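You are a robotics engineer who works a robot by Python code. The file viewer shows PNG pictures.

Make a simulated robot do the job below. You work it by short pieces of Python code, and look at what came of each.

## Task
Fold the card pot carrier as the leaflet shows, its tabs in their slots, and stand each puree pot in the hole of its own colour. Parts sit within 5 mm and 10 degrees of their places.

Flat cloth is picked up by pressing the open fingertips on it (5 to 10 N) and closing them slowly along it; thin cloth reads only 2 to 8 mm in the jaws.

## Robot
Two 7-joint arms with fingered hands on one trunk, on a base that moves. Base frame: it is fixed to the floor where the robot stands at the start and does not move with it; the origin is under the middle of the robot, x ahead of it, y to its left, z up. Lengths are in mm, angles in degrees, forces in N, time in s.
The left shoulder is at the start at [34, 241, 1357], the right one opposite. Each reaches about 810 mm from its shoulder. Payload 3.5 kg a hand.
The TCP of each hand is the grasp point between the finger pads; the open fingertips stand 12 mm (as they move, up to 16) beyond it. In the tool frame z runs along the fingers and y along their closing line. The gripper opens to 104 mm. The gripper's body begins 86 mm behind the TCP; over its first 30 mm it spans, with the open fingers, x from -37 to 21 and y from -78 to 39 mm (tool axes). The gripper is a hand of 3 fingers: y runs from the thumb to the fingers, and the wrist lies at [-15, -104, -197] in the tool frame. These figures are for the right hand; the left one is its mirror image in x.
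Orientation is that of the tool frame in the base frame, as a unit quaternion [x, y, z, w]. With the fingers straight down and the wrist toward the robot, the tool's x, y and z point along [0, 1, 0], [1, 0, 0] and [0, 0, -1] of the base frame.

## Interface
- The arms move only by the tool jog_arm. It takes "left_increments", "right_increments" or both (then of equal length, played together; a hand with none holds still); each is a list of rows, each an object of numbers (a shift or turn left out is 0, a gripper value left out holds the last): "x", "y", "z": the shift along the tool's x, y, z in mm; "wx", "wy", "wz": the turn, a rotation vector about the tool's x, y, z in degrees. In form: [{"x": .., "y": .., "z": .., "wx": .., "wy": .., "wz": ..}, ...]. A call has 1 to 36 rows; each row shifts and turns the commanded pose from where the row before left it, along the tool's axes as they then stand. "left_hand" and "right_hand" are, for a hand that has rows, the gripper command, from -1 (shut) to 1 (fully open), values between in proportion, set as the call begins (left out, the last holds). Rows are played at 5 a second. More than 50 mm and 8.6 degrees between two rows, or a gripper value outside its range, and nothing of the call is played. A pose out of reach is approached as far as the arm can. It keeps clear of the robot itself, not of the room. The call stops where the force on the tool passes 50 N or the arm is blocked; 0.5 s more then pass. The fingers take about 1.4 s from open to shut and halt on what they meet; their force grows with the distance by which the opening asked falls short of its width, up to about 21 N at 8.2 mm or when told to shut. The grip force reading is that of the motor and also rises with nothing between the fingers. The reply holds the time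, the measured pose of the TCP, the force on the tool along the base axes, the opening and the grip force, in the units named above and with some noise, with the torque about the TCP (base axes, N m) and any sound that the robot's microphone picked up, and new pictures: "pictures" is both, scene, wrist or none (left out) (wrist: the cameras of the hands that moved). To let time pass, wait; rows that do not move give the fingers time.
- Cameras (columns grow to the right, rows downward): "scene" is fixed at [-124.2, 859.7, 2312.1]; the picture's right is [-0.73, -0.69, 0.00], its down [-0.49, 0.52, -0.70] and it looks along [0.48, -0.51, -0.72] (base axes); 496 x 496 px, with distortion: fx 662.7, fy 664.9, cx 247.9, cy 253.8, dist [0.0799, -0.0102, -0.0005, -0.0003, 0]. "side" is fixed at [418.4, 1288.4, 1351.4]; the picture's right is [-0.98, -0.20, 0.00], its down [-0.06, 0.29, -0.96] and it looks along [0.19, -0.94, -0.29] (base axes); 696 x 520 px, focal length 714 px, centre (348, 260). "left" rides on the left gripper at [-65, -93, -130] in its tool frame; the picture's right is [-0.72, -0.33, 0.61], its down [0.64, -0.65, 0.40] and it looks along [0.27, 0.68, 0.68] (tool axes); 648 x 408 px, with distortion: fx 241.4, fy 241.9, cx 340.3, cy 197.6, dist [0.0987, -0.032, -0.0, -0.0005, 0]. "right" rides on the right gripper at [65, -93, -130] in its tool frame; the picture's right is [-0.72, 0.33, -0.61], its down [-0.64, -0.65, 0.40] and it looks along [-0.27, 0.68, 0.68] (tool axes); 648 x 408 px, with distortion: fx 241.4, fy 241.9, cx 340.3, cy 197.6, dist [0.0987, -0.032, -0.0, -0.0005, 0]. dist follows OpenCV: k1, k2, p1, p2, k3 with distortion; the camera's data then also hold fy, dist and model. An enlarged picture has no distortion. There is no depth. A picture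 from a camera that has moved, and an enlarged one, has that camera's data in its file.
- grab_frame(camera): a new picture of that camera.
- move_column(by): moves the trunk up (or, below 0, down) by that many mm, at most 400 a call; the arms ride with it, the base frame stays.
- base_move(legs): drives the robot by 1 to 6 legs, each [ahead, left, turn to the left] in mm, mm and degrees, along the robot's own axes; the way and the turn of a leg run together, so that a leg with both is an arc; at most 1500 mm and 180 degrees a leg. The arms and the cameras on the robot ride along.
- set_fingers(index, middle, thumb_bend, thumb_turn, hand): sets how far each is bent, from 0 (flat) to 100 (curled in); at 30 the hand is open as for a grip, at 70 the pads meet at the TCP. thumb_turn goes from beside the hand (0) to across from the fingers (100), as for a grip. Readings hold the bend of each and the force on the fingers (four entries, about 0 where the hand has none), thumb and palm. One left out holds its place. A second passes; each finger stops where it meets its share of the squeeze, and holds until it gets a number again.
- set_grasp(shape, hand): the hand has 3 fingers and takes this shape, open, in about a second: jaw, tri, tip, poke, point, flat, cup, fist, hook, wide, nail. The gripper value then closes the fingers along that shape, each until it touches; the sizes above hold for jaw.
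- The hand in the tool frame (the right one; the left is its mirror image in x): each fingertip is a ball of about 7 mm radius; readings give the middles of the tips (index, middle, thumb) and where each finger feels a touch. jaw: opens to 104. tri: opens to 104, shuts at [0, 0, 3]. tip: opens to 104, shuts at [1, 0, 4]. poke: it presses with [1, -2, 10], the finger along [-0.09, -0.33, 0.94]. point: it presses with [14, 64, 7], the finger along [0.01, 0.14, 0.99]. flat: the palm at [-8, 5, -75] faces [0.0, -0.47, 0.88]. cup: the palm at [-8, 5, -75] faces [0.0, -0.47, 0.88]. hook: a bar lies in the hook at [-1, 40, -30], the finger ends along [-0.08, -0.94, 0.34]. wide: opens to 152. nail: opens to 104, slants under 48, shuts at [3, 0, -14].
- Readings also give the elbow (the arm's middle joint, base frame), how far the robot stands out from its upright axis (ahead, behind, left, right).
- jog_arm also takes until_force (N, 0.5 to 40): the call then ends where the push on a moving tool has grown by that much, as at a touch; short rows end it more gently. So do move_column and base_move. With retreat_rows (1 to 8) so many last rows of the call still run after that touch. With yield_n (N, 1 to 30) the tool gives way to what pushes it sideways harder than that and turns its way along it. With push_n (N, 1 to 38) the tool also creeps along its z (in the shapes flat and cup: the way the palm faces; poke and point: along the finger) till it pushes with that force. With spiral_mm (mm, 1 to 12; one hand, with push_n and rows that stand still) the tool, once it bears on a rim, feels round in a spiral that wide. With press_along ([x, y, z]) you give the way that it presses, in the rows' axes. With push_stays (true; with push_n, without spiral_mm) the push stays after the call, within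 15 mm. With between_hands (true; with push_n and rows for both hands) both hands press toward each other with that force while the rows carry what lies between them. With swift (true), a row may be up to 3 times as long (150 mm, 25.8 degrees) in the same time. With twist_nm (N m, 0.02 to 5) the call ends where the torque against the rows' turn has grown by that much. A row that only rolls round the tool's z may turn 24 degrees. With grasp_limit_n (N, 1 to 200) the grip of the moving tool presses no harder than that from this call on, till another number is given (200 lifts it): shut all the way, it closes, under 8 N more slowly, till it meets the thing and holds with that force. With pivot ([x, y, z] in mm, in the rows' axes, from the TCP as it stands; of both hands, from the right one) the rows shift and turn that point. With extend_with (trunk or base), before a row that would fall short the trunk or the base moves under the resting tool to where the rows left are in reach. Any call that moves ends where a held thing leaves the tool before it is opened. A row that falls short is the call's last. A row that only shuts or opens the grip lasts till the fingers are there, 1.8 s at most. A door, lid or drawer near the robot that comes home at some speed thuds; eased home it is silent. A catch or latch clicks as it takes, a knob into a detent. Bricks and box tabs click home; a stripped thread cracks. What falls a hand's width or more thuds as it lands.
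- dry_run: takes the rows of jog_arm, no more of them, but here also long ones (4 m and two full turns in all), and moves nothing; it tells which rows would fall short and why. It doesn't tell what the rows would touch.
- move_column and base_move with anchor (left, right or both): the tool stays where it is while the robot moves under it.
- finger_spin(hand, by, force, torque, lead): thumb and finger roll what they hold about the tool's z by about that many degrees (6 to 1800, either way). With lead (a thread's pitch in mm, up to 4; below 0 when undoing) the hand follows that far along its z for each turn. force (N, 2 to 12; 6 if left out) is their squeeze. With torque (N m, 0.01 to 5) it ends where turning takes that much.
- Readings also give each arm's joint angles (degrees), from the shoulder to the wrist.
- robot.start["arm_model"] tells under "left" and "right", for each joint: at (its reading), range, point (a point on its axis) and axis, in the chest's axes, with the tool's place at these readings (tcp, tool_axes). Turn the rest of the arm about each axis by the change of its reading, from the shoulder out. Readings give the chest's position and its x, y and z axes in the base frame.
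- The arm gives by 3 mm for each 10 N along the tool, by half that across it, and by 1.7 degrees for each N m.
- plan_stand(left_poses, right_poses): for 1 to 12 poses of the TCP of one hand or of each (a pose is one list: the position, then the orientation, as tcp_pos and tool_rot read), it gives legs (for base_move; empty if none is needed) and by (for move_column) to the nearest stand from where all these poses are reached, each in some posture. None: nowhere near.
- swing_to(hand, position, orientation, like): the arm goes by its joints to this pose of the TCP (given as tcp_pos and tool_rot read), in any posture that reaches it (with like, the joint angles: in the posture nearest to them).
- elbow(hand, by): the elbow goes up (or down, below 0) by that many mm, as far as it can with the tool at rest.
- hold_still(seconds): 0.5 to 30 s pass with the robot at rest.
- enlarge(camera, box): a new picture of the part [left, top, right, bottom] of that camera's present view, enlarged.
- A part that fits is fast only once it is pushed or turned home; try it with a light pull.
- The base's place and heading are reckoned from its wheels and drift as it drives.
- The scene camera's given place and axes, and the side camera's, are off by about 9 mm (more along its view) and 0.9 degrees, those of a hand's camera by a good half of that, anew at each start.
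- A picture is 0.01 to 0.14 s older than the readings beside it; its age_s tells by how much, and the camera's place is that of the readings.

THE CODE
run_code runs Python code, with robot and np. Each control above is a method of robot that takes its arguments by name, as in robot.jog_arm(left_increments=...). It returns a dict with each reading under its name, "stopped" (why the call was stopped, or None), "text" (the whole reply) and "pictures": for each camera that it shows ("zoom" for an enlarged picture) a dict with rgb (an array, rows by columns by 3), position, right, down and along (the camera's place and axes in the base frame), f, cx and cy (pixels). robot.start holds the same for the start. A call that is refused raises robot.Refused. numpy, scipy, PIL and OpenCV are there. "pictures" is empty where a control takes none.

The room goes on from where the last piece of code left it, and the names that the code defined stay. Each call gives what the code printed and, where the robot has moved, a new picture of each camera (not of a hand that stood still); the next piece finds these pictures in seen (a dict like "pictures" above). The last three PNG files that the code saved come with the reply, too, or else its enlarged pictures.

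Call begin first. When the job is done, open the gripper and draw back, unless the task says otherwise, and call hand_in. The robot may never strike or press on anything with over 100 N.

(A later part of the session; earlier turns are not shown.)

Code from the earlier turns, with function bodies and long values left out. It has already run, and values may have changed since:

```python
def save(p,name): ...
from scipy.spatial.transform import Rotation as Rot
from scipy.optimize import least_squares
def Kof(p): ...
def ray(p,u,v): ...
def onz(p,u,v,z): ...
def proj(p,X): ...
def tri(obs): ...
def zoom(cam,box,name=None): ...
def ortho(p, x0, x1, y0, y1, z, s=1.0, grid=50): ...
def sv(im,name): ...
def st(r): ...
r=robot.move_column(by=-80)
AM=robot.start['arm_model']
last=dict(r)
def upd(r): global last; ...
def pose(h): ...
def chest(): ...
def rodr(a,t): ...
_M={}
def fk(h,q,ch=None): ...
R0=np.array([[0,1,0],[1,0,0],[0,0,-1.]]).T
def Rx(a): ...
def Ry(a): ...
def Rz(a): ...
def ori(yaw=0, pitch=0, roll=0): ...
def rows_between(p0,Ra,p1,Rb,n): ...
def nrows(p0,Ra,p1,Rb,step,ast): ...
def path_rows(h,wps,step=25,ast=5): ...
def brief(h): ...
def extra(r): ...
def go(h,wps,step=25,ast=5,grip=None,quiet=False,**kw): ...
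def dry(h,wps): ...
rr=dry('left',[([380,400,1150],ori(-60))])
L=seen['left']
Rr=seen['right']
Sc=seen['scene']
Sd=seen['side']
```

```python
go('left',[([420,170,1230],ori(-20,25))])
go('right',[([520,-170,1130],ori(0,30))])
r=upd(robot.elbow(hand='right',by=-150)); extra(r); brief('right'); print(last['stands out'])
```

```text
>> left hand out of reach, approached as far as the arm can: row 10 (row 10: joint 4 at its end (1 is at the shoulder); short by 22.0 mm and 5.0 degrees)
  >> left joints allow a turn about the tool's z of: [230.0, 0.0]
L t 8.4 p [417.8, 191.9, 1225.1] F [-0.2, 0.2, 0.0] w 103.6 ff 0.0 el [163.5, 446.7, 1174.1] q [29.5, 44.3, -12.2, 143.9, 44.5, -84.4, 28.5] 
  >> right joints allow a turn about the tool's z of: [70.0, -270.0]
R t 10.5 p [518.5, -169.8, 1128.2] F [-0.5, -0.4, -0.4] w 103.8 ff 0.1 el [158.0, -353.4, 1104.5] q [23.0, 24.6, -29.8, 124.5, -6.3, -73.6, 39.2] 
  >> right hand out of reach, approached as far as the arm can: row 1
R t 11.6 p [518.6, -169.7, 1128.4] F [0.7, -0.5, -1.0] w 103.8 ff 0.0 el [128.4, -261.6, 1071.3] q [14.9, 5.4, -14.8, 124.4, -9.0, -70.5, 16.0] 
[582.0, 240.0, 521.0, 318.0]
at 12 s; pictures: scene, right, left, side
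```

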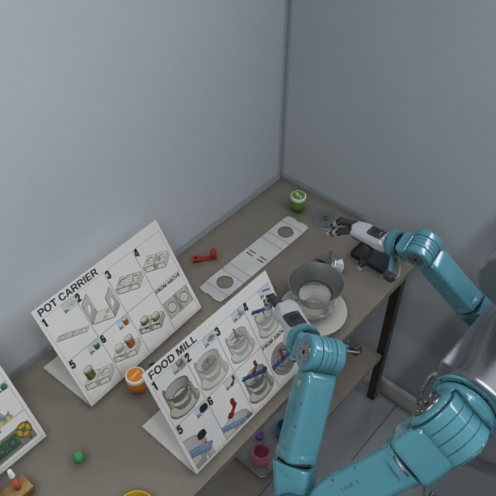

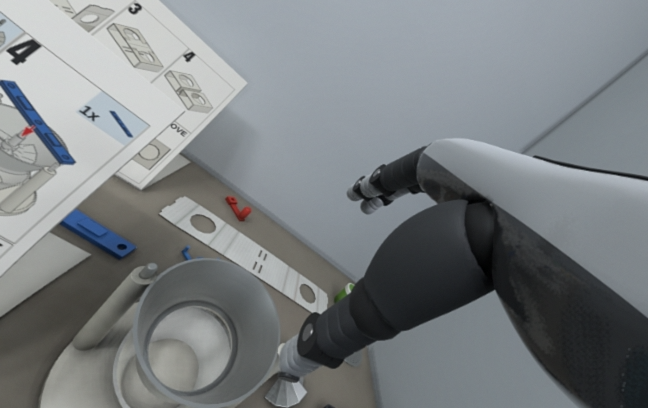

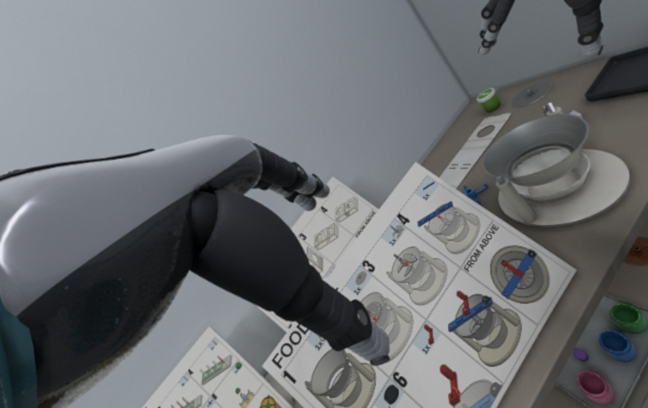

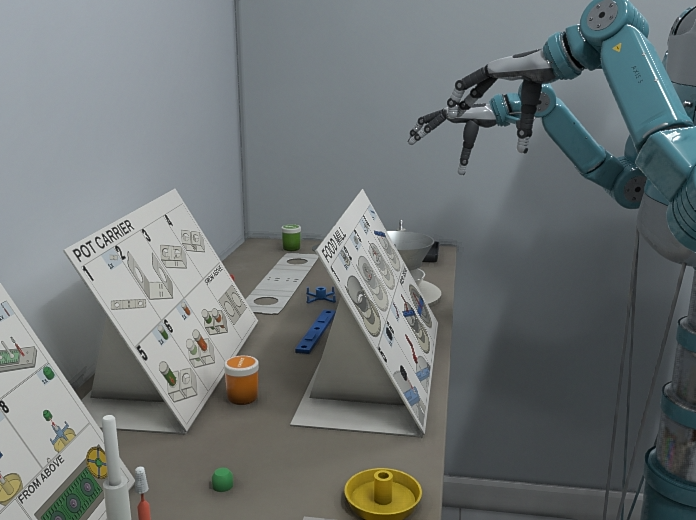

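```python
r=upd(robot.base_move(legs=[[235,-60,0]])); extra(r); st(r)
```

```text
stopped None
time_s 13.9
left_tcp_pos [652.0, 132.8, 1225.3]
left_tool_rot [0.822, 0.534, 0.112, 0.161]
left_force [-0.3, -0.1, -0.8]
left_width 103.6
left_joint angles [29.4, 44.4, -12.1, 143.7, 44.5, -84.2, 28.3]
left_elbow [389.7, 388.4, 1174.2]
right_tcp_pos [752.6, -225.8, 1127.2]
right_tool_rot [0.681, 0.685, 0.185, 0.183]
right_force [0.5, 0.0, 0.7]
right_width 103.8
right_joint angles [14.9, 5.5, -14.9, 124.4, -9.2, -70.5, 16.2]
right_elbow [362.3, -323.3, 1066.9]
trunk travel left (down, up) [-453.0, 301.0]
robot x, y, heading [236.1, -59.3, -0.2]
stands out [581.0, 240.0, 521.0, 319.0]
chest position [247.0, -57.7, 1358.1]
chest axes [[0.9993, 0.0009, -0.0375], [-0.0009, 1.0, -0.0001], [0.0375, 0.0001, 0.9993]]
at 14 s; pictures: scene, right, left, side
```

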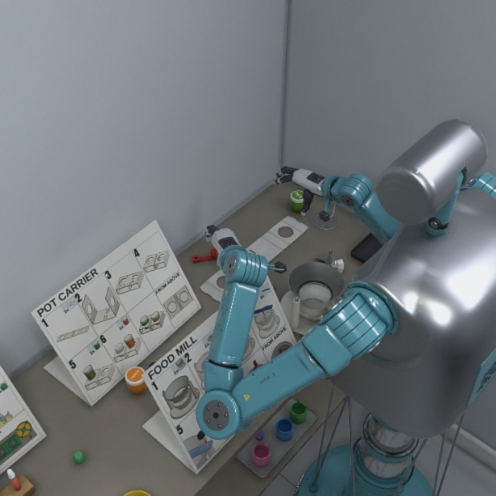

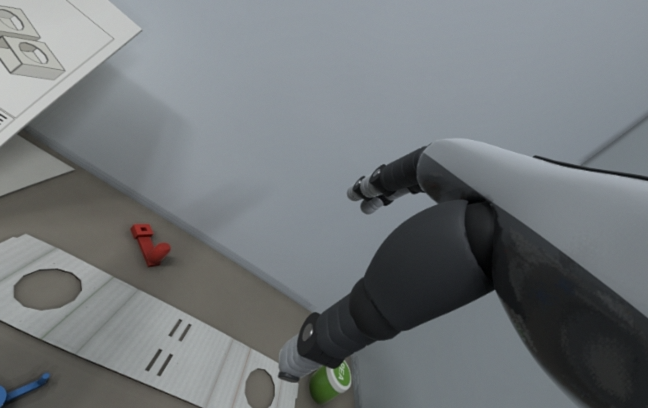

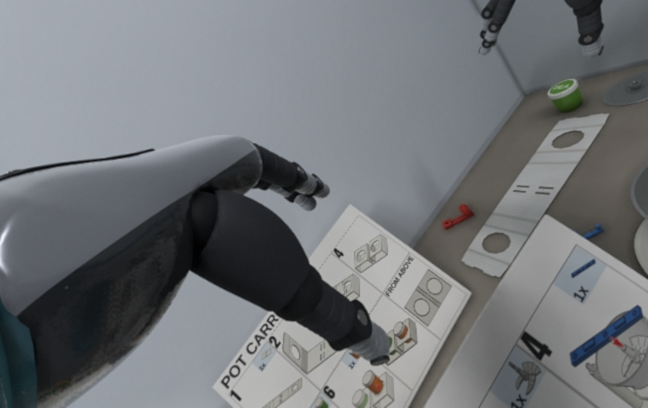

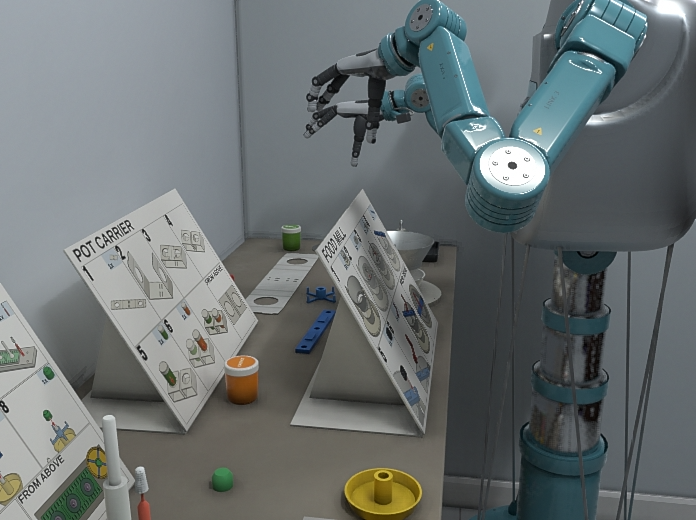

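```python
zoom('left',[250,200,480,408],'a.png')
go('right',[([790,-260,1060],ori(0,10))])
go('right',[([820,-290,990],ori(0,0))])
print(last['stands out'],last['chest position'])
```

```text
>> right joints allow a turn about the tool's z of: [140.0, -130.0]
R t 15.3 p [790.1, -260.6, 1058.9] F [-0.2, 0.6, 0.1] w 103.8 ff 0.0 el [420.3, -354.5, 1102.4] q [28.0, 12.4, -15.3, 103.2, 5.7, -79.7, 18.0] 
  >> right joints allow a turn about the tool's z of: [90.0, -70.0]
R t 16.6 p [820.6, -291.3, 991.6] F [-0.3, 0.0, 0.2] w 103.8 ff 0.1 el [451.2, -357.5, 1121.4] q [34.5, 12.6, -14.6, 80.6, 11.5, -73.0, 12.0] 
[663.0, 240.0, 521.0, 361.0] [246.8, -58.8, 1357.1]
at 17 s; pictures: scene, right, side, a.png
```

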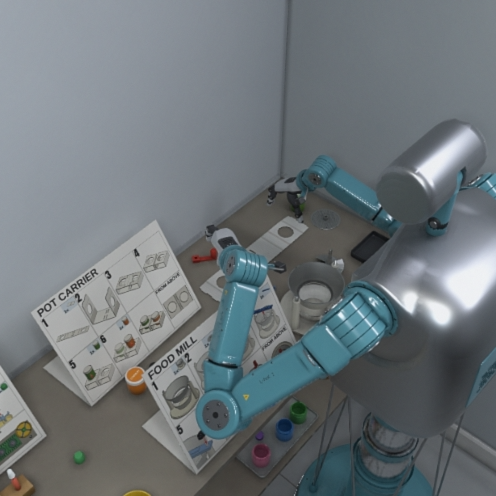

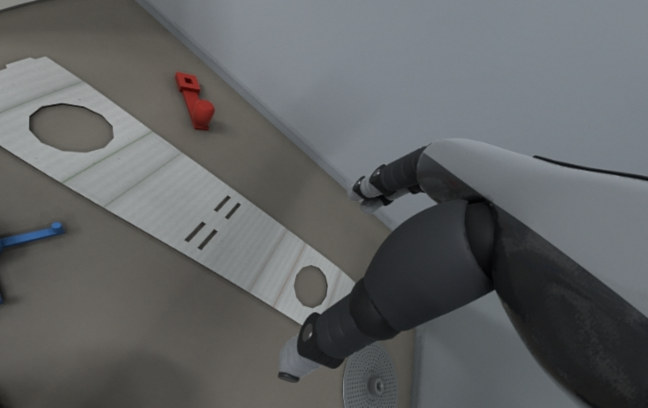

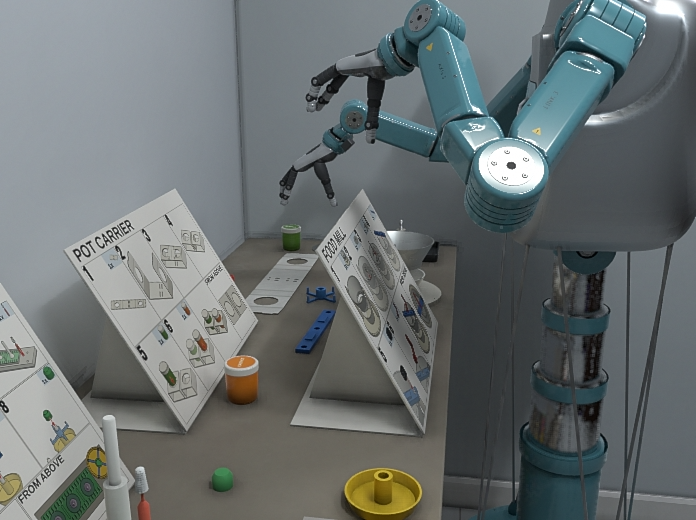

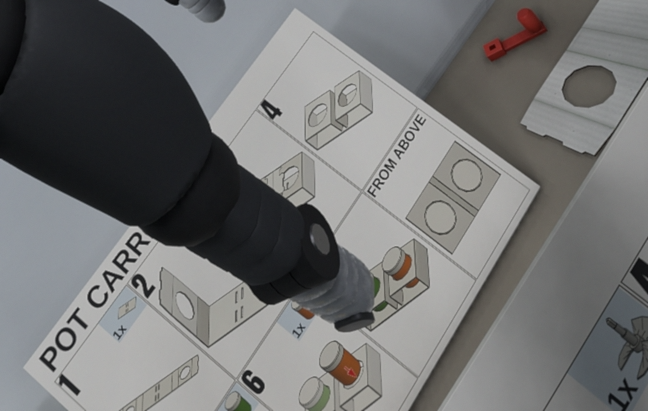

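```python
def ik(h,p,R,q0,ch=None,eld=None,w=0.02):
    rg=_M[h][5]
    def f(q):
        pp,RR,pts,_=fk(h,q,ch)
        e=[pp-p,200*Rot.from_matrix(R.T@RR).as_rotvec()]
        e.append(w*(pts[3]-eld) if eld is not None else 0.02*(q-q0))
        return np.concatenate(e)
    s=least_squares(f,np.clip(q0,rg[:,0]+1,rg[:,1]-1),bounds=(rg[:,0],rg[:,1]),max_nfev=60)
    return s.x,np.linalg.norm(s.fun[:6])
def d_poly(P,a,b,y0,y1):
    a=np.array(a,float);b=np.array(b,float);Q=P[:,[0,2]]
    t=np.clip((Q-a)@(b-a)/((b-a)@(b-a)),0,1); d=np.linalg.norm(Q-a-t[:,None]*(b-a),axis=1)
    dy=np.maximum(0,np.maximum(y0-P[:,1],P[:,1]-y1)); return np.hypot(d,dy)
def obst(P):
    o={}
    o['millleaf']=d_poly(P,(495,820),(650,1084),-8,415)
    o['potleaf']=d_poly(P,(840,820),(990,1084),50,485)
    o['mill']=np.hypot(np.maximum(0,np.hypot(P[:,0]-597,P[:,1]+168)-100),np.maximum(0,P[:,2]-962))
    o['wallR']=P[:,1]+605-0.03*(P[:,0]-200)
    o['wallB']=1060-P[:,0]
    return o
def body(h,p,R,pts):
    sx=1 if h=='right' else -1
    P=[];rad=[]
    for a,b,r0,r1 in [(pts[1],pts[3],58,58),(pts[3],pts[5],50,42),(pts[5],pts[6],45,42),(pts[6],p+R@np.array([-8*sx,-10,-90]),42,32)]:
        for t in np.linspace(0,1,10): P.append(a+(b-a)*t); rad.append(r0+(r1-r0)*t)
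    P.append(pts[3]);rad.append(66)
    P.append(p+R@np.array([65*sx,-93,-130]));rad.append(28)
    return np.array(P),np.array(rad)
def clear(h,p,R,pts):
    P,rad=body(h,p,R,pts); o=obst(P)
    return {k:int((v-rad).min()) for k,v in o.items()}
def nowclear():
    for h in ['left','right']:
        p,R,pts,_=fk(h,last[h+'_joint angles']); print('  clear',h,clear(h,p,R,pts))
def stand(bx,by,th,zc):
    d=1357-zc; b=2.18+d*2.18/80
    return (np.array([bx,by,0])+Rz(th)@np.array([12+d*0.152,0,zc]), Rz(th)@Ry(b))
def circle(h,p,R,ch):
    sx=1 if h=='right' else -1
    S_=ch[0]+ch[1]@np.array([20,-240.5*sx,0]); W=p+R@np.array([-15*sx,-104.5,-197.3]); D=np.linalg.norm(W-S_)
    if D>582: return D,[]
    u=(W-S_)/D; a=(303**2-280**2+D*D)/(2*D); rr=np.sqrt(303**2-a*a)
    dn=np.array([0,0,-1.]); dn-=u*(dn@u); dn/=np.linalg.norm(dn); out=np.cross(dn,u)*sx
    if out[1]*sx>0: out=-out
    res=[]
    for ang in range(0,181,30):
        E=S_+u*a+rr*(np.cos(np.radians(ang))*dn+np.sin(np.radians(ang))*out)
        pts=np.zeros((7,3));pts[1]=S_;pts[3]=E;pts[5]=W;pts[6]=p+R@np.array([-15*sx,-71.4,-153.3])
        c=clear(h,p,R,pts); res.append(min(c.values()))
    return D,res
nowclear()
for sd in [(250,-200,0,1250),(250,-230,0,1250),(250,-230,0,1300),(250,-230,0,1200),(250,-230,-8,1250)]:
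    ch=stand(*sd); print(sd)
    for h,p,R in [('left',[875,-175,826],ori(-20,15,-15)),('left',[875,-65,826],ori(0,0,0)),('left',[875,-65,826],ori(0,0,20)),('left',[875,-165,826],ori(0,0,0)),('left',[875,-280,860],ori(0,0,-20)),('right',[875,-365,826],ori(0,0,0)),('right',[875,-240,860],ori(0,0,20)),('right',[875,-360,826],ori(0,10,25))]:
        D,res=circle(h,np.array(p,float),R,ch); print('   ',h,p,int(D),res)
```

```text
clear left {'millleaf': 189, 'potleaf': 402, 'mill': 376, 'wallR': 695, 'wallB': 413}
  clear right {'millleaf': 207, 'potleaf': 343, 'mill': 135, 'wallR': 173, 'wallB': 217}
(250, -200, 0, 1250)
    left [875, -175, 826] 538 [-21, -38, -34, -35, -35, -24, 0]
    left [875, -65, 826] 530 [-33, -38, -36, -38, -10, 7, 16]
    left [875, -65, 826] 549 [8, -21, -37, -36, -9, 18, 42]
    left [875, -165, 826] 556 [26, 2, -14, -16, 6, 36, 51]
    left [875, -280, 860] 568 [45, 37, 24, 25, 44, 64, 64]
    right [875, -365, 826] 526 [98, 53, 9, -4, 14, 62, 99]
    right [875, -240, 860] 529 [70, 74, 42, 31, 52, 74, 74]
    right [875, -360, 826] 515 [88, 19, -31, -51, -34, 13, 81]
(250, -230, 0, 1250)
    left [875, -175, 826] 532 [-11, -39, -36, -35, -37, -20, 7]
    left [875, -65, 826] 526 [-23, -40, -39, -41, -11, 8, 20]
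    left [875, -65, 826] 541 [14, -16, -35, -34, -6, 24, 51]
    left [875, -165, 826] 547 [21, 5, -13, -16, 10, 45, 51]
    left [875, -280, 860] 556 [32, 33, 18, 19, 45, 64, 64]
    right [875, -365, 826] 530 [73, 39, -1, -13, 6, 53, 73]
    right [875, -240, 860] 537 [73, 71, 35, 27, 47, 73, 73]
    right [875, -360, 826] 515 [68, 1, -47, -65, -46, 3, 71]
(250, -230, 0, 1300)
    left [875, -175, 826] 566 [-8, -26, -39, -42, -36, -20, 0]
    left [875, -65, 826] 556 [-20, -37, -38, -33, -11, 1, 12]
    left [875, -65, 826] 571 [26, 10, 0, -1, 9, 25, 41]
    left [875, -165, 826] 576 [41, 34, 25, 24, 34, 48, 51]
    left [875, -280, 860] 583 []
    right [875, -365, 826] 560 [73, 60, 34, 26, 40, 71, 73]
    right [875, -240, 860] 565 [73, 73, 71, 66, 73, 73, 73]
    right [875, -360, 826] 550 [69, 21, -13, -26, -12, 23, 71]
(250, -230, 0, 1200)
    left [875, -175, 826] 502 [-20, -46, -45, -46, -37, -18, 11]
    left [875, -65, 826] 500 [-28, -46, -46, -38, -13, 10, 22]
    left [875, -65, 826] 515 [-22, -32, -38, -44, -13, 22, 52]
    left [875, -165, 826] 521 [-20, -19, -37, -37, -2, 40, 51]
    left [875, -280, 860] 533 [-22, -4, -14, -12, 26, 64, 64]
    right [875, -365, 826] 504 [73, 26, -23, -38, -15, 40, 73]
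    right [875, -240, 860] 512 [65, 59, 15, 3, 26, 73, 73]
    right [875, -360, 826] 484 [68, -11, -70, -91, -69, -9, 71]
(250, -230, -8, 1250)
    left [875, -175, 826] 503 [-15, -35, -41, -44, -23, -1, 21]
    left [875, -65, 826] 496 [-22, -37, -38, -35, 2, 24, 37]
    left [875, -65, 826] 510 [-3, -29, -44, -38, 5, 38, 52]
    left [875, -165, 826] 516 [-3, -15, -32, -29, 15, 51, 51]
    left [875, -280, 860] 525 [-2, 1, -13, -5, 43, 64, 64]
    right [875, -365, 826] 562 [70, 61, 35, 27, 39, 69, 70]
    right [875, -240, 860] 568 [70, 70, 70, 70, 70, 70, 70]
    right [875, -360, 826] 545 [67, 16, -21, -34, -19, 18, 70]
at 17 s; pictures: none, as the robot has not moved
```

```python
go('right',[([790,-200,1020],ori(0,0))])
r=upd(robot.elbow(hand='right',by=-60)); extra(r); brief('right'); print(last['stands out'])
nowclear()
r=upd(robot.base_move(legs=[[20,-110,0]])); extra(r); print(r['stopped'],r['robot x, y, heading'],r['stands out']); nowclear()
```

```text
>> right joints allow a turn about the tool's z of: [100.0, -100.0]
R t 18.0 p [789.7, -198.6, 1020.1] F [0.0, 0.2, -0.3] w 103.8 ff 0.1 el [458.4, -346.0, 1130.1] q [37.0, 12.3, -30.8, 90.3, 9.5, -82.2, 30.6] 
  >> right hand out of reach, approached as far as the arm can: row 1
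R t 18.9 p [790.1, -198.8, 1020.0] F [0.2, 0.4, -0.2] w 103.8 ff 0.0 el [444.3, -309.5, 1113.0] q [33.0, 4.1, -20.3, 90.3, 1.8, -83.2, 20.6] 
[633.0, 240.0, 520.0, 312.0]
  clear left {'millleaf': 189, 'potleaf': 401, 'mill': 376, 'wallR': 695, 'wallB': 412}
  clear right {'millleaf': 123, 'potleaf': 291, 'mill': 119, 'wallR': 220, 'wallB': 247}
None [252.5, -171.7, 0.1] [633.0, 240.0, 520.0, 313.0]
  clear left {'millleaf': 186, 'potleaf': 385, 'mill': 329, 'wallR': 586, 'wallB': 392}
  clear right {'millleaf': 226, 'potleaf': 370, 'mill': 165, 'wallR': 111, 'wallB': 226}
at 20 s; pictures: scene, right, left, side
```

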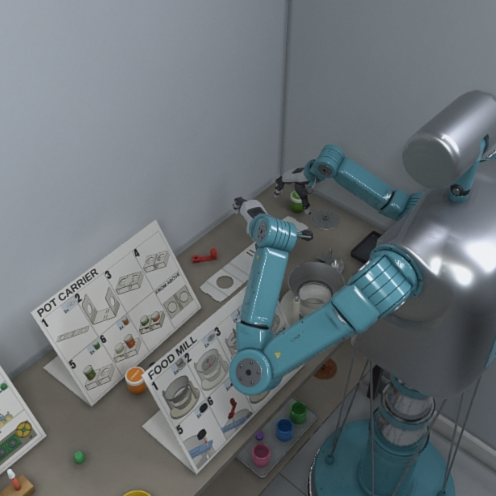

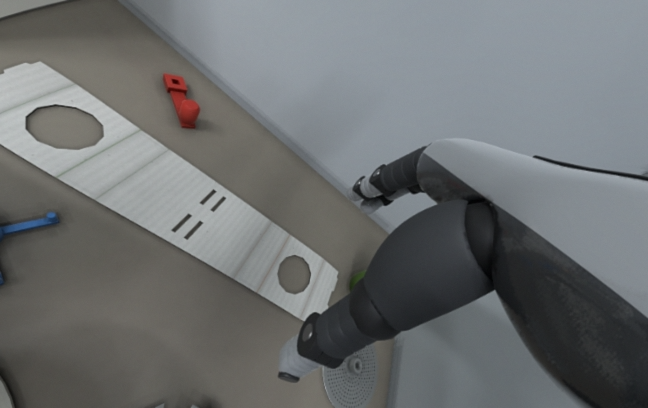

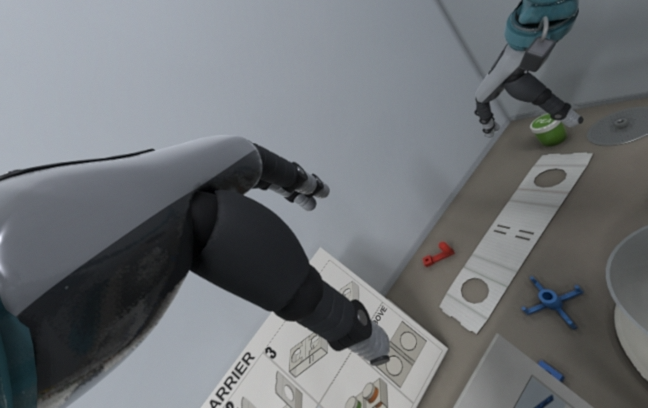

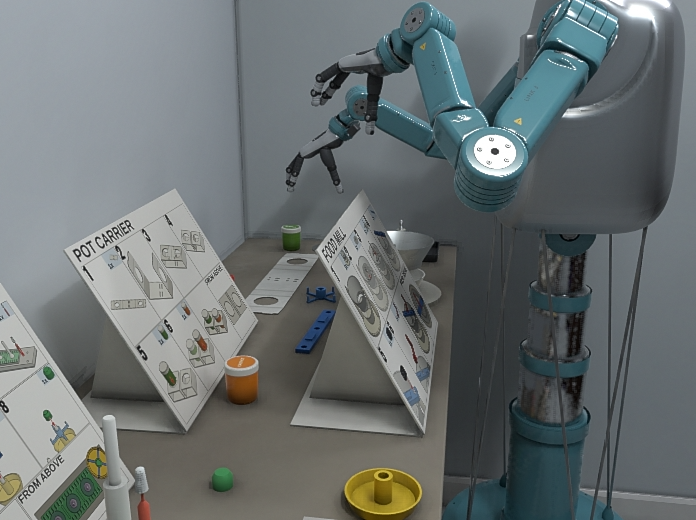

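```python
r=upd(robot.base_move(legs=[[22,-45,0]])); extra(r); print(r['stopped'],r['robot x, y, heading'],r['stands out']); nowclear()
r=upd(robot.move_column(by=-55)); extra(r); st(r); nowclear()
```

```text
None [273.8, -208.5, 0.5] [633.0, 240.0, 521.0, 311.0]
  clear left {'millleaf': 166, 'potleaf': 368, 'mill': 319, 'wallR': 541, 'wallB': 370}
  clear right {'millleaf': 274, 'potleaf': 392, 'mill': 180, 'wallR': 66, 'wallB': 204}
stopped None
time_s 23.2
left_tcp_pos [699.9, -21.8, 1161.4]
left_tool_rot [0.823, 0.536, 0.103, 0.154]
left_force [-0.3, 0.4, 0.0]
left_width 103.6
left_joint angles [32.6, 51.6, -17.5, 143.9, 45.5, -79.0, 34.0]
left_elbow [437.2, 260.8, 1143.3]
right_tcp_pos [832.7, -354.2, 966.6]
right_tool_rot [0.707, 0.707, 0.002, -0.001]
right_force [0.1, 0.1, 0.5]
right_width 103.8
right_joint angles [31.8, 0.6, -16.3, 92.8, -1.8, -84.3, 16.6]
right_elbow [486.4, -445.9, 1049.3]
trunk travel left (down, up) [-398.0, 356.0]
robot x, y, heading [273.9, -208.8, 0.5]
stands out [633.0, 240.0, 545.0, 296.0]
chest position [297.9, -213.5, 1303.9]
chest axes [[0.9981, 0.0015, -0.0621], [-0.0015, 1.0, 0.0001], [0.0621, 0.0, 0.9981]]
  clear left {'millleaf': 126, 'potleaf': 332, 'mill': 260, 'wallR': 539, 'wallB': 364}
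  clear right {'millleaf': 268, 'potleaf': 378, 'mill': 132, 'wallR': 81, 'wallB': 204}
at 23 s; pictures: scene, right, left, side
```

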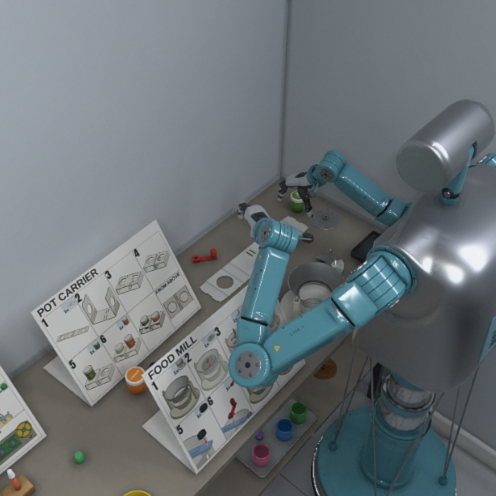

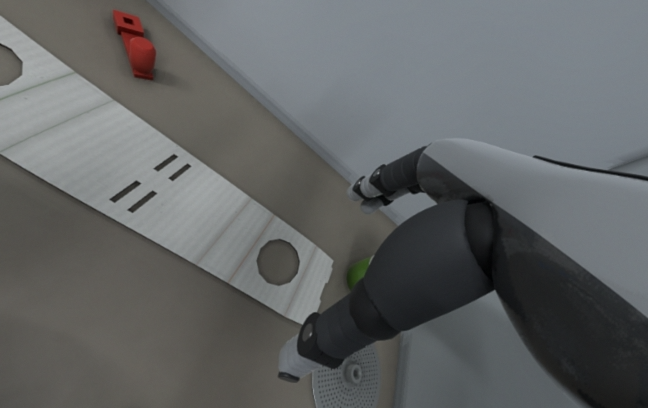

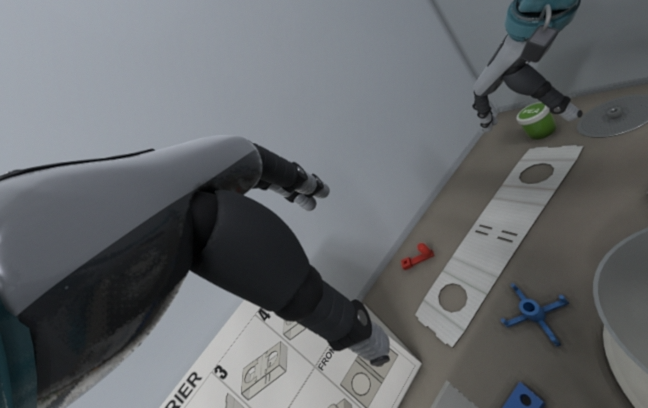

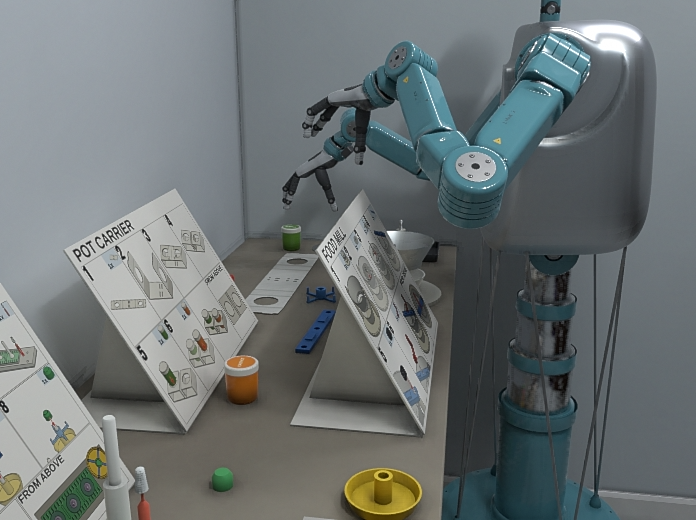

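```python
from scipy import ndimage as ndi
CAL={'left':np.zeros(6),'right':np.zeros(6),'scene':np.zeros(6),'side':np.zeros(6)}
def fix(p,d):
    q=dict(p); R=np.stack([p['right'],p['down'],p['along']],1).astype(float)
    R=Rot.from_matrix(R).as_matrix()
    q['position']=np.array(p['position'],float)+R@d[:3]; R2=R@Rot.from_rotvec(np.radians(d[3:])).as_matrix()
    q['right'],q['down'],q['along']=R2.T
    return q
def grab(cam,raw=False):
    p=robot.grab_frame(camera=cam)['pictures'][cam]
    return p if raw else fix(p,CAL[cam])
def zoom_at(cam,X,half,name=None,raw=False):
    g=grab(cam); X=np.array(X,float)
    H,W=g['rgb'].shape[:2]
    uv=proj(g,X)[0]; dist=(X-g['position'])@g['along']; s=half*g['f']/dist
    sx=s*max(1,W/H); sy=s
    sx=min(sx,W/2); sy=min(sy,H/2)
    u=np.clip(uv[0],sx,W-sx); v=np.clip(uv[1],sy,H-sy)
    p=robot.enlarge(camera=cam,box=[int(u-sx),int(v-sy),int(u+sx),int(v+sy)])['pictures']['zoom']
    if name: save(p,name)
    return p if raw else fix(p,CAL[cam])
def blobs(p,c,half,z,amin,amax,s=4):
    im=ortho(p,c[0]-half,c[0]+half,c[1]-half,c[1]+half,z,s,0).astype(float).mean(2)
    valid=im>3
    hi=np.percentile(im[valid],80); lo=np.percentile(im[valid],2) if amax<400 else np.percentile(im[valid],15)
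    m=(im<(hi+lo)/2)
    lab,n=ndi.label(m); out=[]
    for i in range(1,n+1):
        rr_,cc=np.nonzero(lab==i); a=len(rr_)/s/s
        if amin<a<amax and rr_.min()>0 and cc.min()>0 and rr_.max()<im.shape[0]-1 and cc.max()<im.shape[1]-1:
            out.append((c[0]+half-rr_.mean()/s,c[1]+half-cc.mean()/s,a))
    return out
VIEWS={'left':[],'right':[]}
def calview(h,c0=(872,-215,822)):
    p=zoom_at(h,c0,55,raw=True); pf=fix(p,CAL[h])
    b=blobs(pf,c0,55,822,50,200)
    if len(b)==4:
        b=np.array(b); c=b[:,:2].mean(0); key=lambda t:(t[0]>c[0],t[1]>c[1]); b=sorted(b.tolist(),key=key)
        uv=proj(pf,[[t[0],t[1],822] for t in b]); VIEWS[h].append(({k:v for k,v in p.items() if k!='rgb'},uv)); print('  slots',c,[round(t[2]) for t in b])
    else: print('  fail',b)
    return pf
calview('right')
for P,o in [([850,-300,930],ori(0,0,0)),([850,-300,930],ori(30,0,0)),([850,-300,930],ori(30,0,20)),([850,-270,900],ori(0,-10,15)),([850,-270,900],ori(-20,0,0)),([820,-240,920],ori(-20,15,-10)),([800,-240,900],ori(10,10,-10)),([860,-330,900],ori(45,0,0))]:
    go('right',[(P,o)]); pf=calview('right')
    p_,R_,pts,_=fk('right',last['right_joint angles']); c=clear('right',p_,R_,pts)
    if min(c.values())<30: print('close',c); break
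save(pf,'a.png')
```

```text
slots [ 862.  -212.9] [131, 131, 130, 130]
  >> right joints allow a turn about the tool's z of: [70.0, -90.0]
R t 24.3 p [850.3, -299.4, 928.9] F [-0.4, 0.1, 0.4] w 103.8 ff 0.0 el [505.8, -443.4, 1063.0] q [37.1, 0.8, -29.1, 79.5, -1.0, -76.2, 29.4] 
  slots [ 862.2 -216.1] [132, 132, 131, 131]
  >> right joints allow a turn about the tool's z of: [100.0, -60.0]
R t 26.1 p [850.0, -301.1, 929.4] F [0.0, -0.5, 0.6] w 103.8 ff 0.1 el [525.6, -501.4, 1085.4] q [43.4, 13.0, -37.6, 77.1, 30.9, -65.9, 3.1] 
  slots [ 864.  -217.1] [132, 132, 131, 131]
close {'millleaf': 269, 'potleaf': 342, 'mill': 103, 'wallR': 24, 'wallB': 182}
at 26 s; pictures: scene, right, side, a.png
```

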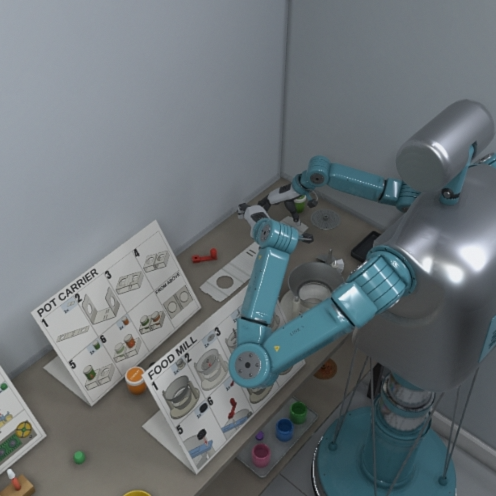

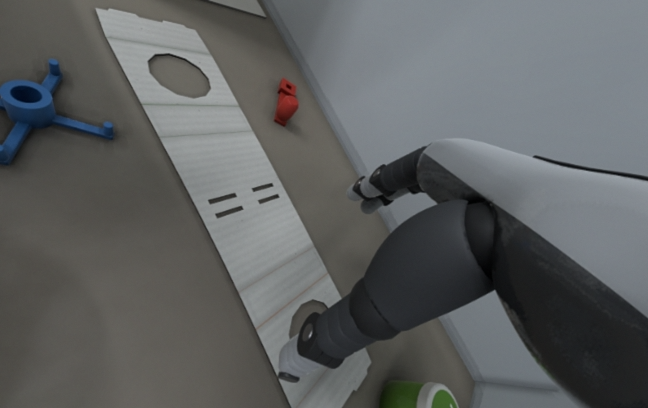

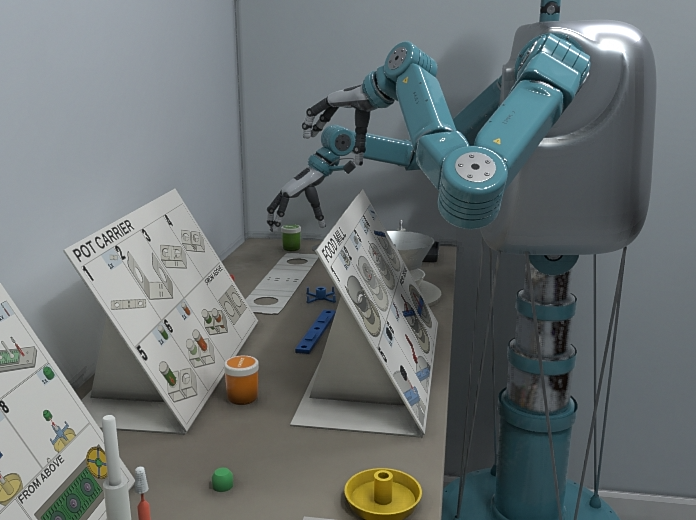

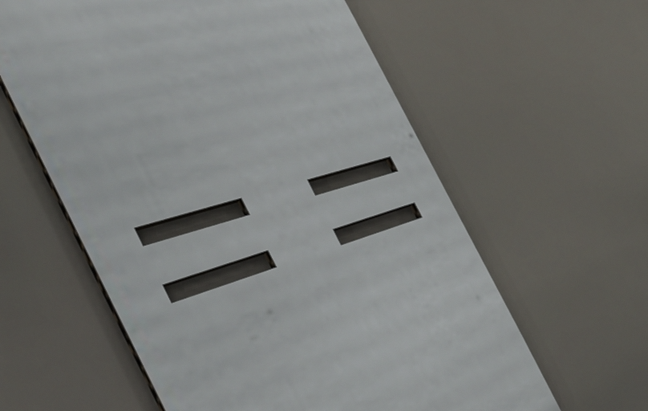

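```python
def jac(h,q):
    p,R,pts,ax=fk(h,q)
    J=np.concatenate([np.cross(ax,p-pts),200*ax],1).T
    return p,R,pts,J
def predict(h,wps):
    q=np.array(last[h+'_joint angles'],float); p0,Ra=pose(h); worst={}; err=0
    rg=_M[h][5]
    for p1,Rb in wps:
        p1=p0 if p1 is None else np.array(p1,float); Rb=Ra if Rb is None else Rb
        n=nrows(p0,Ra,p1,Rb,15,4); rv=Rot.from_matrix(Ra.T@Rb).as_rotvec()
        for i in range(1,n+1):
            pt=p0+(p1-p0)*i/n; Rt=Ra@Rot.from_rotvec(rv*i/n).as_matrix()
            for it in range(4):
                p,R,pts,J=jac(h,q); e=np.concatenate([pt-p,200*Rot.from_matrix(Rt@R.T).as_rotvec()])
                q=q+np.degrees(J.T@np.linalg.solve(J@J.T+25*np.eye(6),e)); q=np.clip(q,rg[:,0],rg[:,1])
            err=max(err,np.linalg.norm(e))
            for k,v in clear(h,p,R,pts).items(): worst[k]=min(worst.get(k,999),v)
        p0,Ra=p1,Rb
    return worst,err,pts[3],q
def curclear(h):
    p_,R_,pts,_=fk(h,last[h+'_joint angles']); return clear(h,p_,R_,pts)
class Unsafe(Exception): pass
def sgo(h,wps,margin=20,**kw):
    w,err,el,q=predict(h,wps)
    if min(w.values())<margin or err>6: raise Unsafe(f'{h} forecast {w} err {err:.1f} elbow {el} q {q}')
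    r=go(h,wps,**kw)
    c=curclear(h); k=min(c,key=c.get)
    if not kw.get('quiet'): print('   elbow forecast',el,'min clear',k,c[k])
    return r
def extra(r):
    for l in r['text'].split('\n'):
        k=l.split(':')[0]
        if (k not in robot.start and 'joints allow' not in k) or k=='stopped': print('  >>',l)
def elb(h,by):
    r=upd(robot.elbow(hand=h,by=by)); brief(h); print('   ',curclear(h))
elb('right',-30)
for P,o in [([850,-260,930],ori(30,0,0)),([850,-270,900],ori(0,-10,15)),([850,-270,900],ori(-20,0,0)),([820,-260,920],ori(-20,15,-10)),([800,-240,900],ori(10,10,-10))]:
    sgo('right',[(P,o)]); pf=calview('right')
```

```text
R t 27.1 p [849.8, -300.7, 929.7] F [0.3, -0.1, 0.7] w 103.8 ff 0.1 el [505.5, -441.3, 1063.5] q [36.5, -0.9, -16.0, 77.0, 16.5, -72.9, -13.1] 
    {'millleaf': 268, 'potleaf': 342, 'mill': 102, 'wallR': 89, 'wallB': 182}
R t 28.0 p [850.9, -261.0, 930.3] F [0.2, -0.1, -0.5] w 103.8 ff 0.1 el [515.8, -434.6, 1072.4] q [39.5, -1.1, -25.1, 73.6, 16.8, -70.1, -4.6] 
   elbow forecast [ 509.  -417.  1069.8] min clear mill 87
  slots [ 863.1 -218.6] [130, 131, 130, 130]
R t 29.8 p [849.6, -268.9, 899.0] F [0.5, 0.1, 0.1] w 103.8 ff 0.0 el [526.8, -454.8, 1083.8] q [42.5, 2.8, -29.9, 65.7, 21.6, -68.8, 29.6] 
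   elbow forecast [ 513.6 -416.6 1074.5] min clear wallR 75
  slots [ 862.5 -217.9] [132, 132, 132, 132]
R t 31.4 p [850.7, -269.3, 901.9] F [1.1, -0.8, 0.2] w 103.8 ff 0.0 el [525.8, -423.1, 1084.9] q [43.6, -2.0, -44.3, 66.5, -7.2, -79.6, 62.3] 
   elbow forecast [ 520.1 -412.  1080.6] min clear mill 82
  slots [ 861.3 -215. ] [133, 133, 133, 133]
R t 32.6 p [819.0, -260.4, 920.3] F [-0.7, 0.7, -0.3] w 103.8 ff 0.0 el [518.5, -422.9, 1077.2] q [42.0, -0.8, -59.3, 75.4, -20.1, -90.0, 69.2] 
   elbow forecast [ 509.7 -415.7 1072.2] min clear mill 31
  slots [ 860.7 -214.7] [132, 134, 131, 133]
Traceback (most recent call last):
  File "code18", line 39, in <module>
    sgo('right',[(P,o)]); pf=calview('right')
    ~~~^^^^^^^^^^^^^^^^^
  File "code18", line 26, in sgo
    if min(w.values())<margin or err>6: raise Unsafe(f'{h} forecast {w} err {err:.1f} elbow {el} q {q}')
                                        ^^^^^^^^^^^^^^^^^^^^^^^^^^^^^^^^^^^^^^^^^^^^^^^^^^^^^^^^^^^^^^^^
Unsafe: right forecast {'millleaf': 141, 'potleaf': 248, 'mill': 8, 'wallR': 46, 'wallB': 240} err 0.0 elbow [ 509.5 -482.8 1069.2] q [ 40.5  10.6 -62.8  87.3  -4.9 -72.5  50.6]
at 33 s; pictures: scene, right, side, 058_zoom.png, 061_zoom.png, 064_zoom.png
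```

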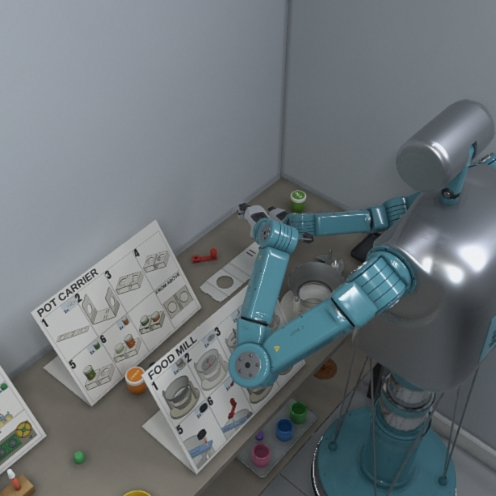

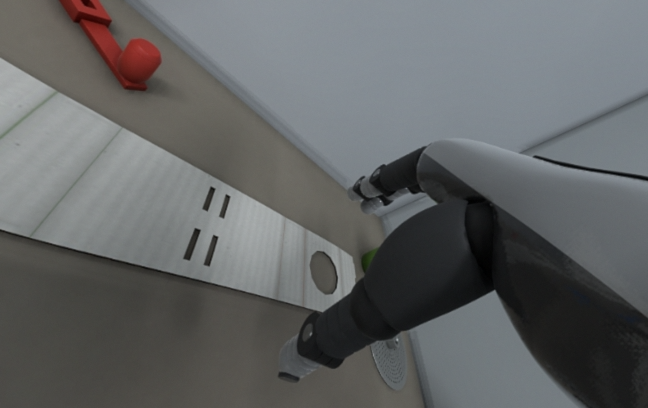

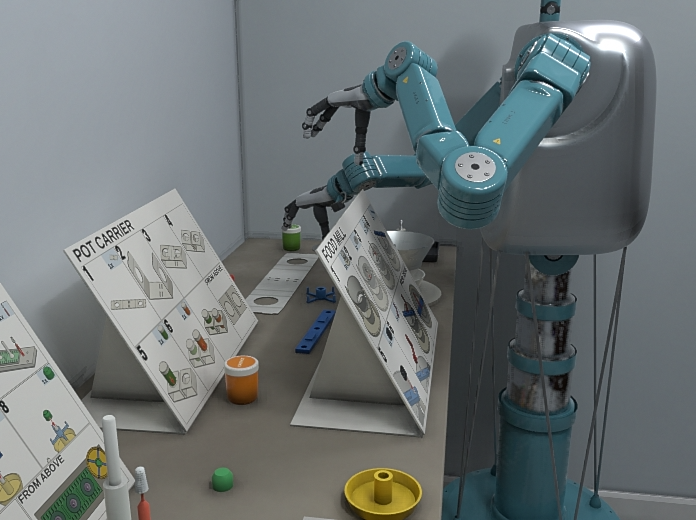

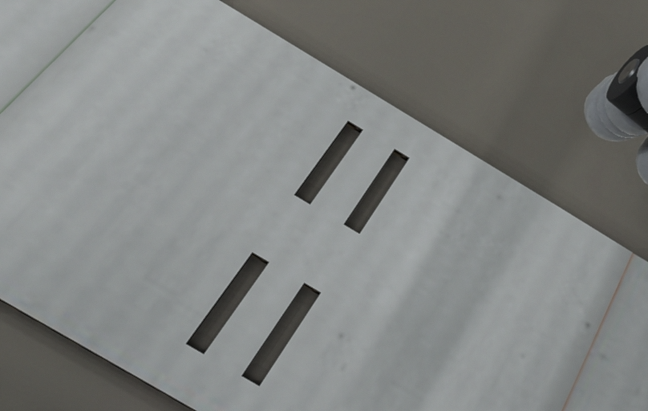

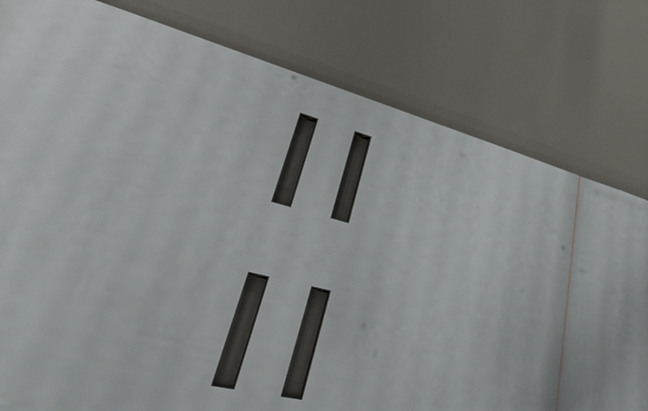

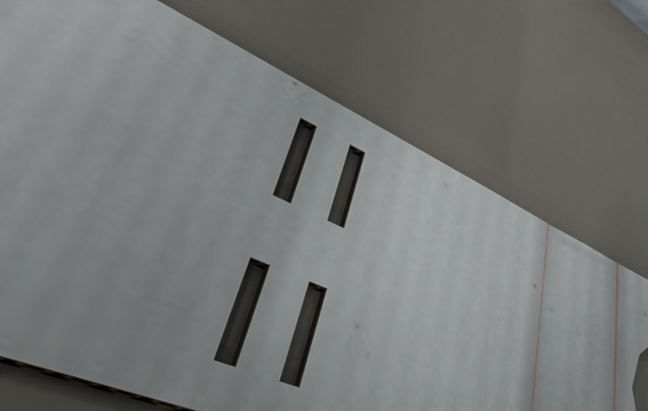

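```python
def bundle(hs,zfix=None):
    def unpack(x):
        c=x[:3];th=x[3];a,b=x[4:6]
        pts=np.array([[sx*a,sy*b,0] for sx in(-1,1) for sy in(-1,1)])@Rz(th).T+c
        return pts
    def f(x):
        pts=unpack(x); e=[]
        for j,h in enumerate(hs):
            d=x[6+6*j:12+6*j]
            for p,uv in VIEWS[h]:
                pf=fix(p,d)
                for X,u in zip(pts,uv):
                    o,r_=ray(pf,*u); D=X-o; e+=list((D-r_*(D@r_))/0.9)
            e+=list(d[:3]/3.5)+list(d[3:]/0.4)
        if zfix: e.append((x[2]-zfix)/0.3)
        return np.array(e)
    s=least_squares(f,np.r_[862,-215,822,1.5,22,7.5,np.zeros(6*len(hs))])
    cov=np.linalg.inv(s.jac.T@s.jac)
    print('x',np.round(s.x,2).tolist()); print('sd',np.round(np.sqrt(np.diag(cov)),2).tolist(),'rms',np.sqrt(np.mean(s.fun**2)))
    for j,h in enumerate(hs): CAL[h]=s.x[6+6*j:12+6*j]
    return s.x
xb=bundle(['right'])
sgo('right',[([850,-330,920],ori(0,0,0))])
g=grab('right'); sv(ortho(g,700,1060,-560,40,xb[2],2,20),'a.png')
p=zoom_at('right',[868,-365,822],75,'c.png'); sv(ortho(p,800,940,-450,-270,xb[2],5,10),'b.png')
```

```text
x [865.1, -215.4, 822.04, 2.24, 22.13, 7.33, -4.27, -2.7, 9.11, -0.05, 0.28, -0.35]
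sd [0.64, 0.75, 1.24, 0.51, 0.25, 0.18, 1.51, 1.62, 1.57, 0.34, 0.31, 0.23] rms 0.4506239387554578
Traceback (most recent call last):
  File "code19", line 24, in <module>
    sgo('right',[([850,-330,920],ori(0,0,0))])
    ~~~^^^^^^^^^^^^^^^^^^^^^^^^^^^^^^^^^^^^^^^
  File "code18", line 26, in sgo
    if min(w.values())<margin or err>6: raise Unsafe(f'{h} forecast {w} err {err:.1f} elbow {el} q {q}')
                                        ^^^^^^^^^^^^^^^^^^^^^^^^^^^^^^^^^^^^^^^^^^^^^^^^^^^^^^^^^^^^^^^^
Unsafe: right forecast {'millleaf': 156, 'potleaf': 254, 'mill': 36, 'wallR': 13, 'wallB': 187} err 0.0 elbow [ 525.4 -515.9 1090.4] q [ 44.2  16.1 -47.   81.2  14.2 -72.3  43.2]
at 33 s; pictures: none, as the robot has not moved
```

```python
def tuck(lim=-462):
    if last['right_elbow'][1]<lim:
        r=upd(robot.elbow(hand='right',by=-40))
def rgo(wps,seg=60,aseg=14,margin=20,quiet=False,**kw):
    h='right'
    for p1,Rb in wps:
        p0,Ra=pose(h); p1=p0 if p1 is None else np.array(p1,float); Rb=Ra if Rb is None else Rb
        tuck()
        w,err,el,q=predict(h,[(p1,Rb)])
        n=1 if w['wallR']>50 else nrows(p0,Ra,p1,Rb,seg,aseg)
        rv=Rot.from_matrix(Ra.T@Rb).as_rotvec()
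        for i in range(1,n+1):
            if i>1: tuck()
            r=sgo(h,[(p0+(p1-p0)*i/n,Ra@Rot.from_rotvec(rv*i/n).as_matrix())],margin=margin,quiet=True,**kw)
            if r['stopped']: brief(h); return r
    if not quiet: brief(h); print('   ',curclear(h))
    return r
rgo([([850,-330,920],ori(0,0,0))])
g=grab('right'); sv(ortho(g,700,1060,-560,40,xb[2],2,20),'a.png')
p=zoom_at('right',[868,-365,822],75,'c.png'); sv(ortho(p,800,940,-450,-270,xb[2],5,10),'b.png')
```

```text
R t 35.8 p [851.0, -331.3, 919.4] F [0.6, -0.1, -0.1] w 103.8 ff 0.1 el [512.1, -498.1, 1074.9] q [39.7, 11.6, -38.1, 81.4, 8.8, -73.4, 36.2] 
    {'millleaf': 252, 'potleaf': 338, 'mill': 95, 'wallR': 33, 'wallB': 188}
at 36 s; pictures: scene, right, side, a.png, c.png, b.png
```

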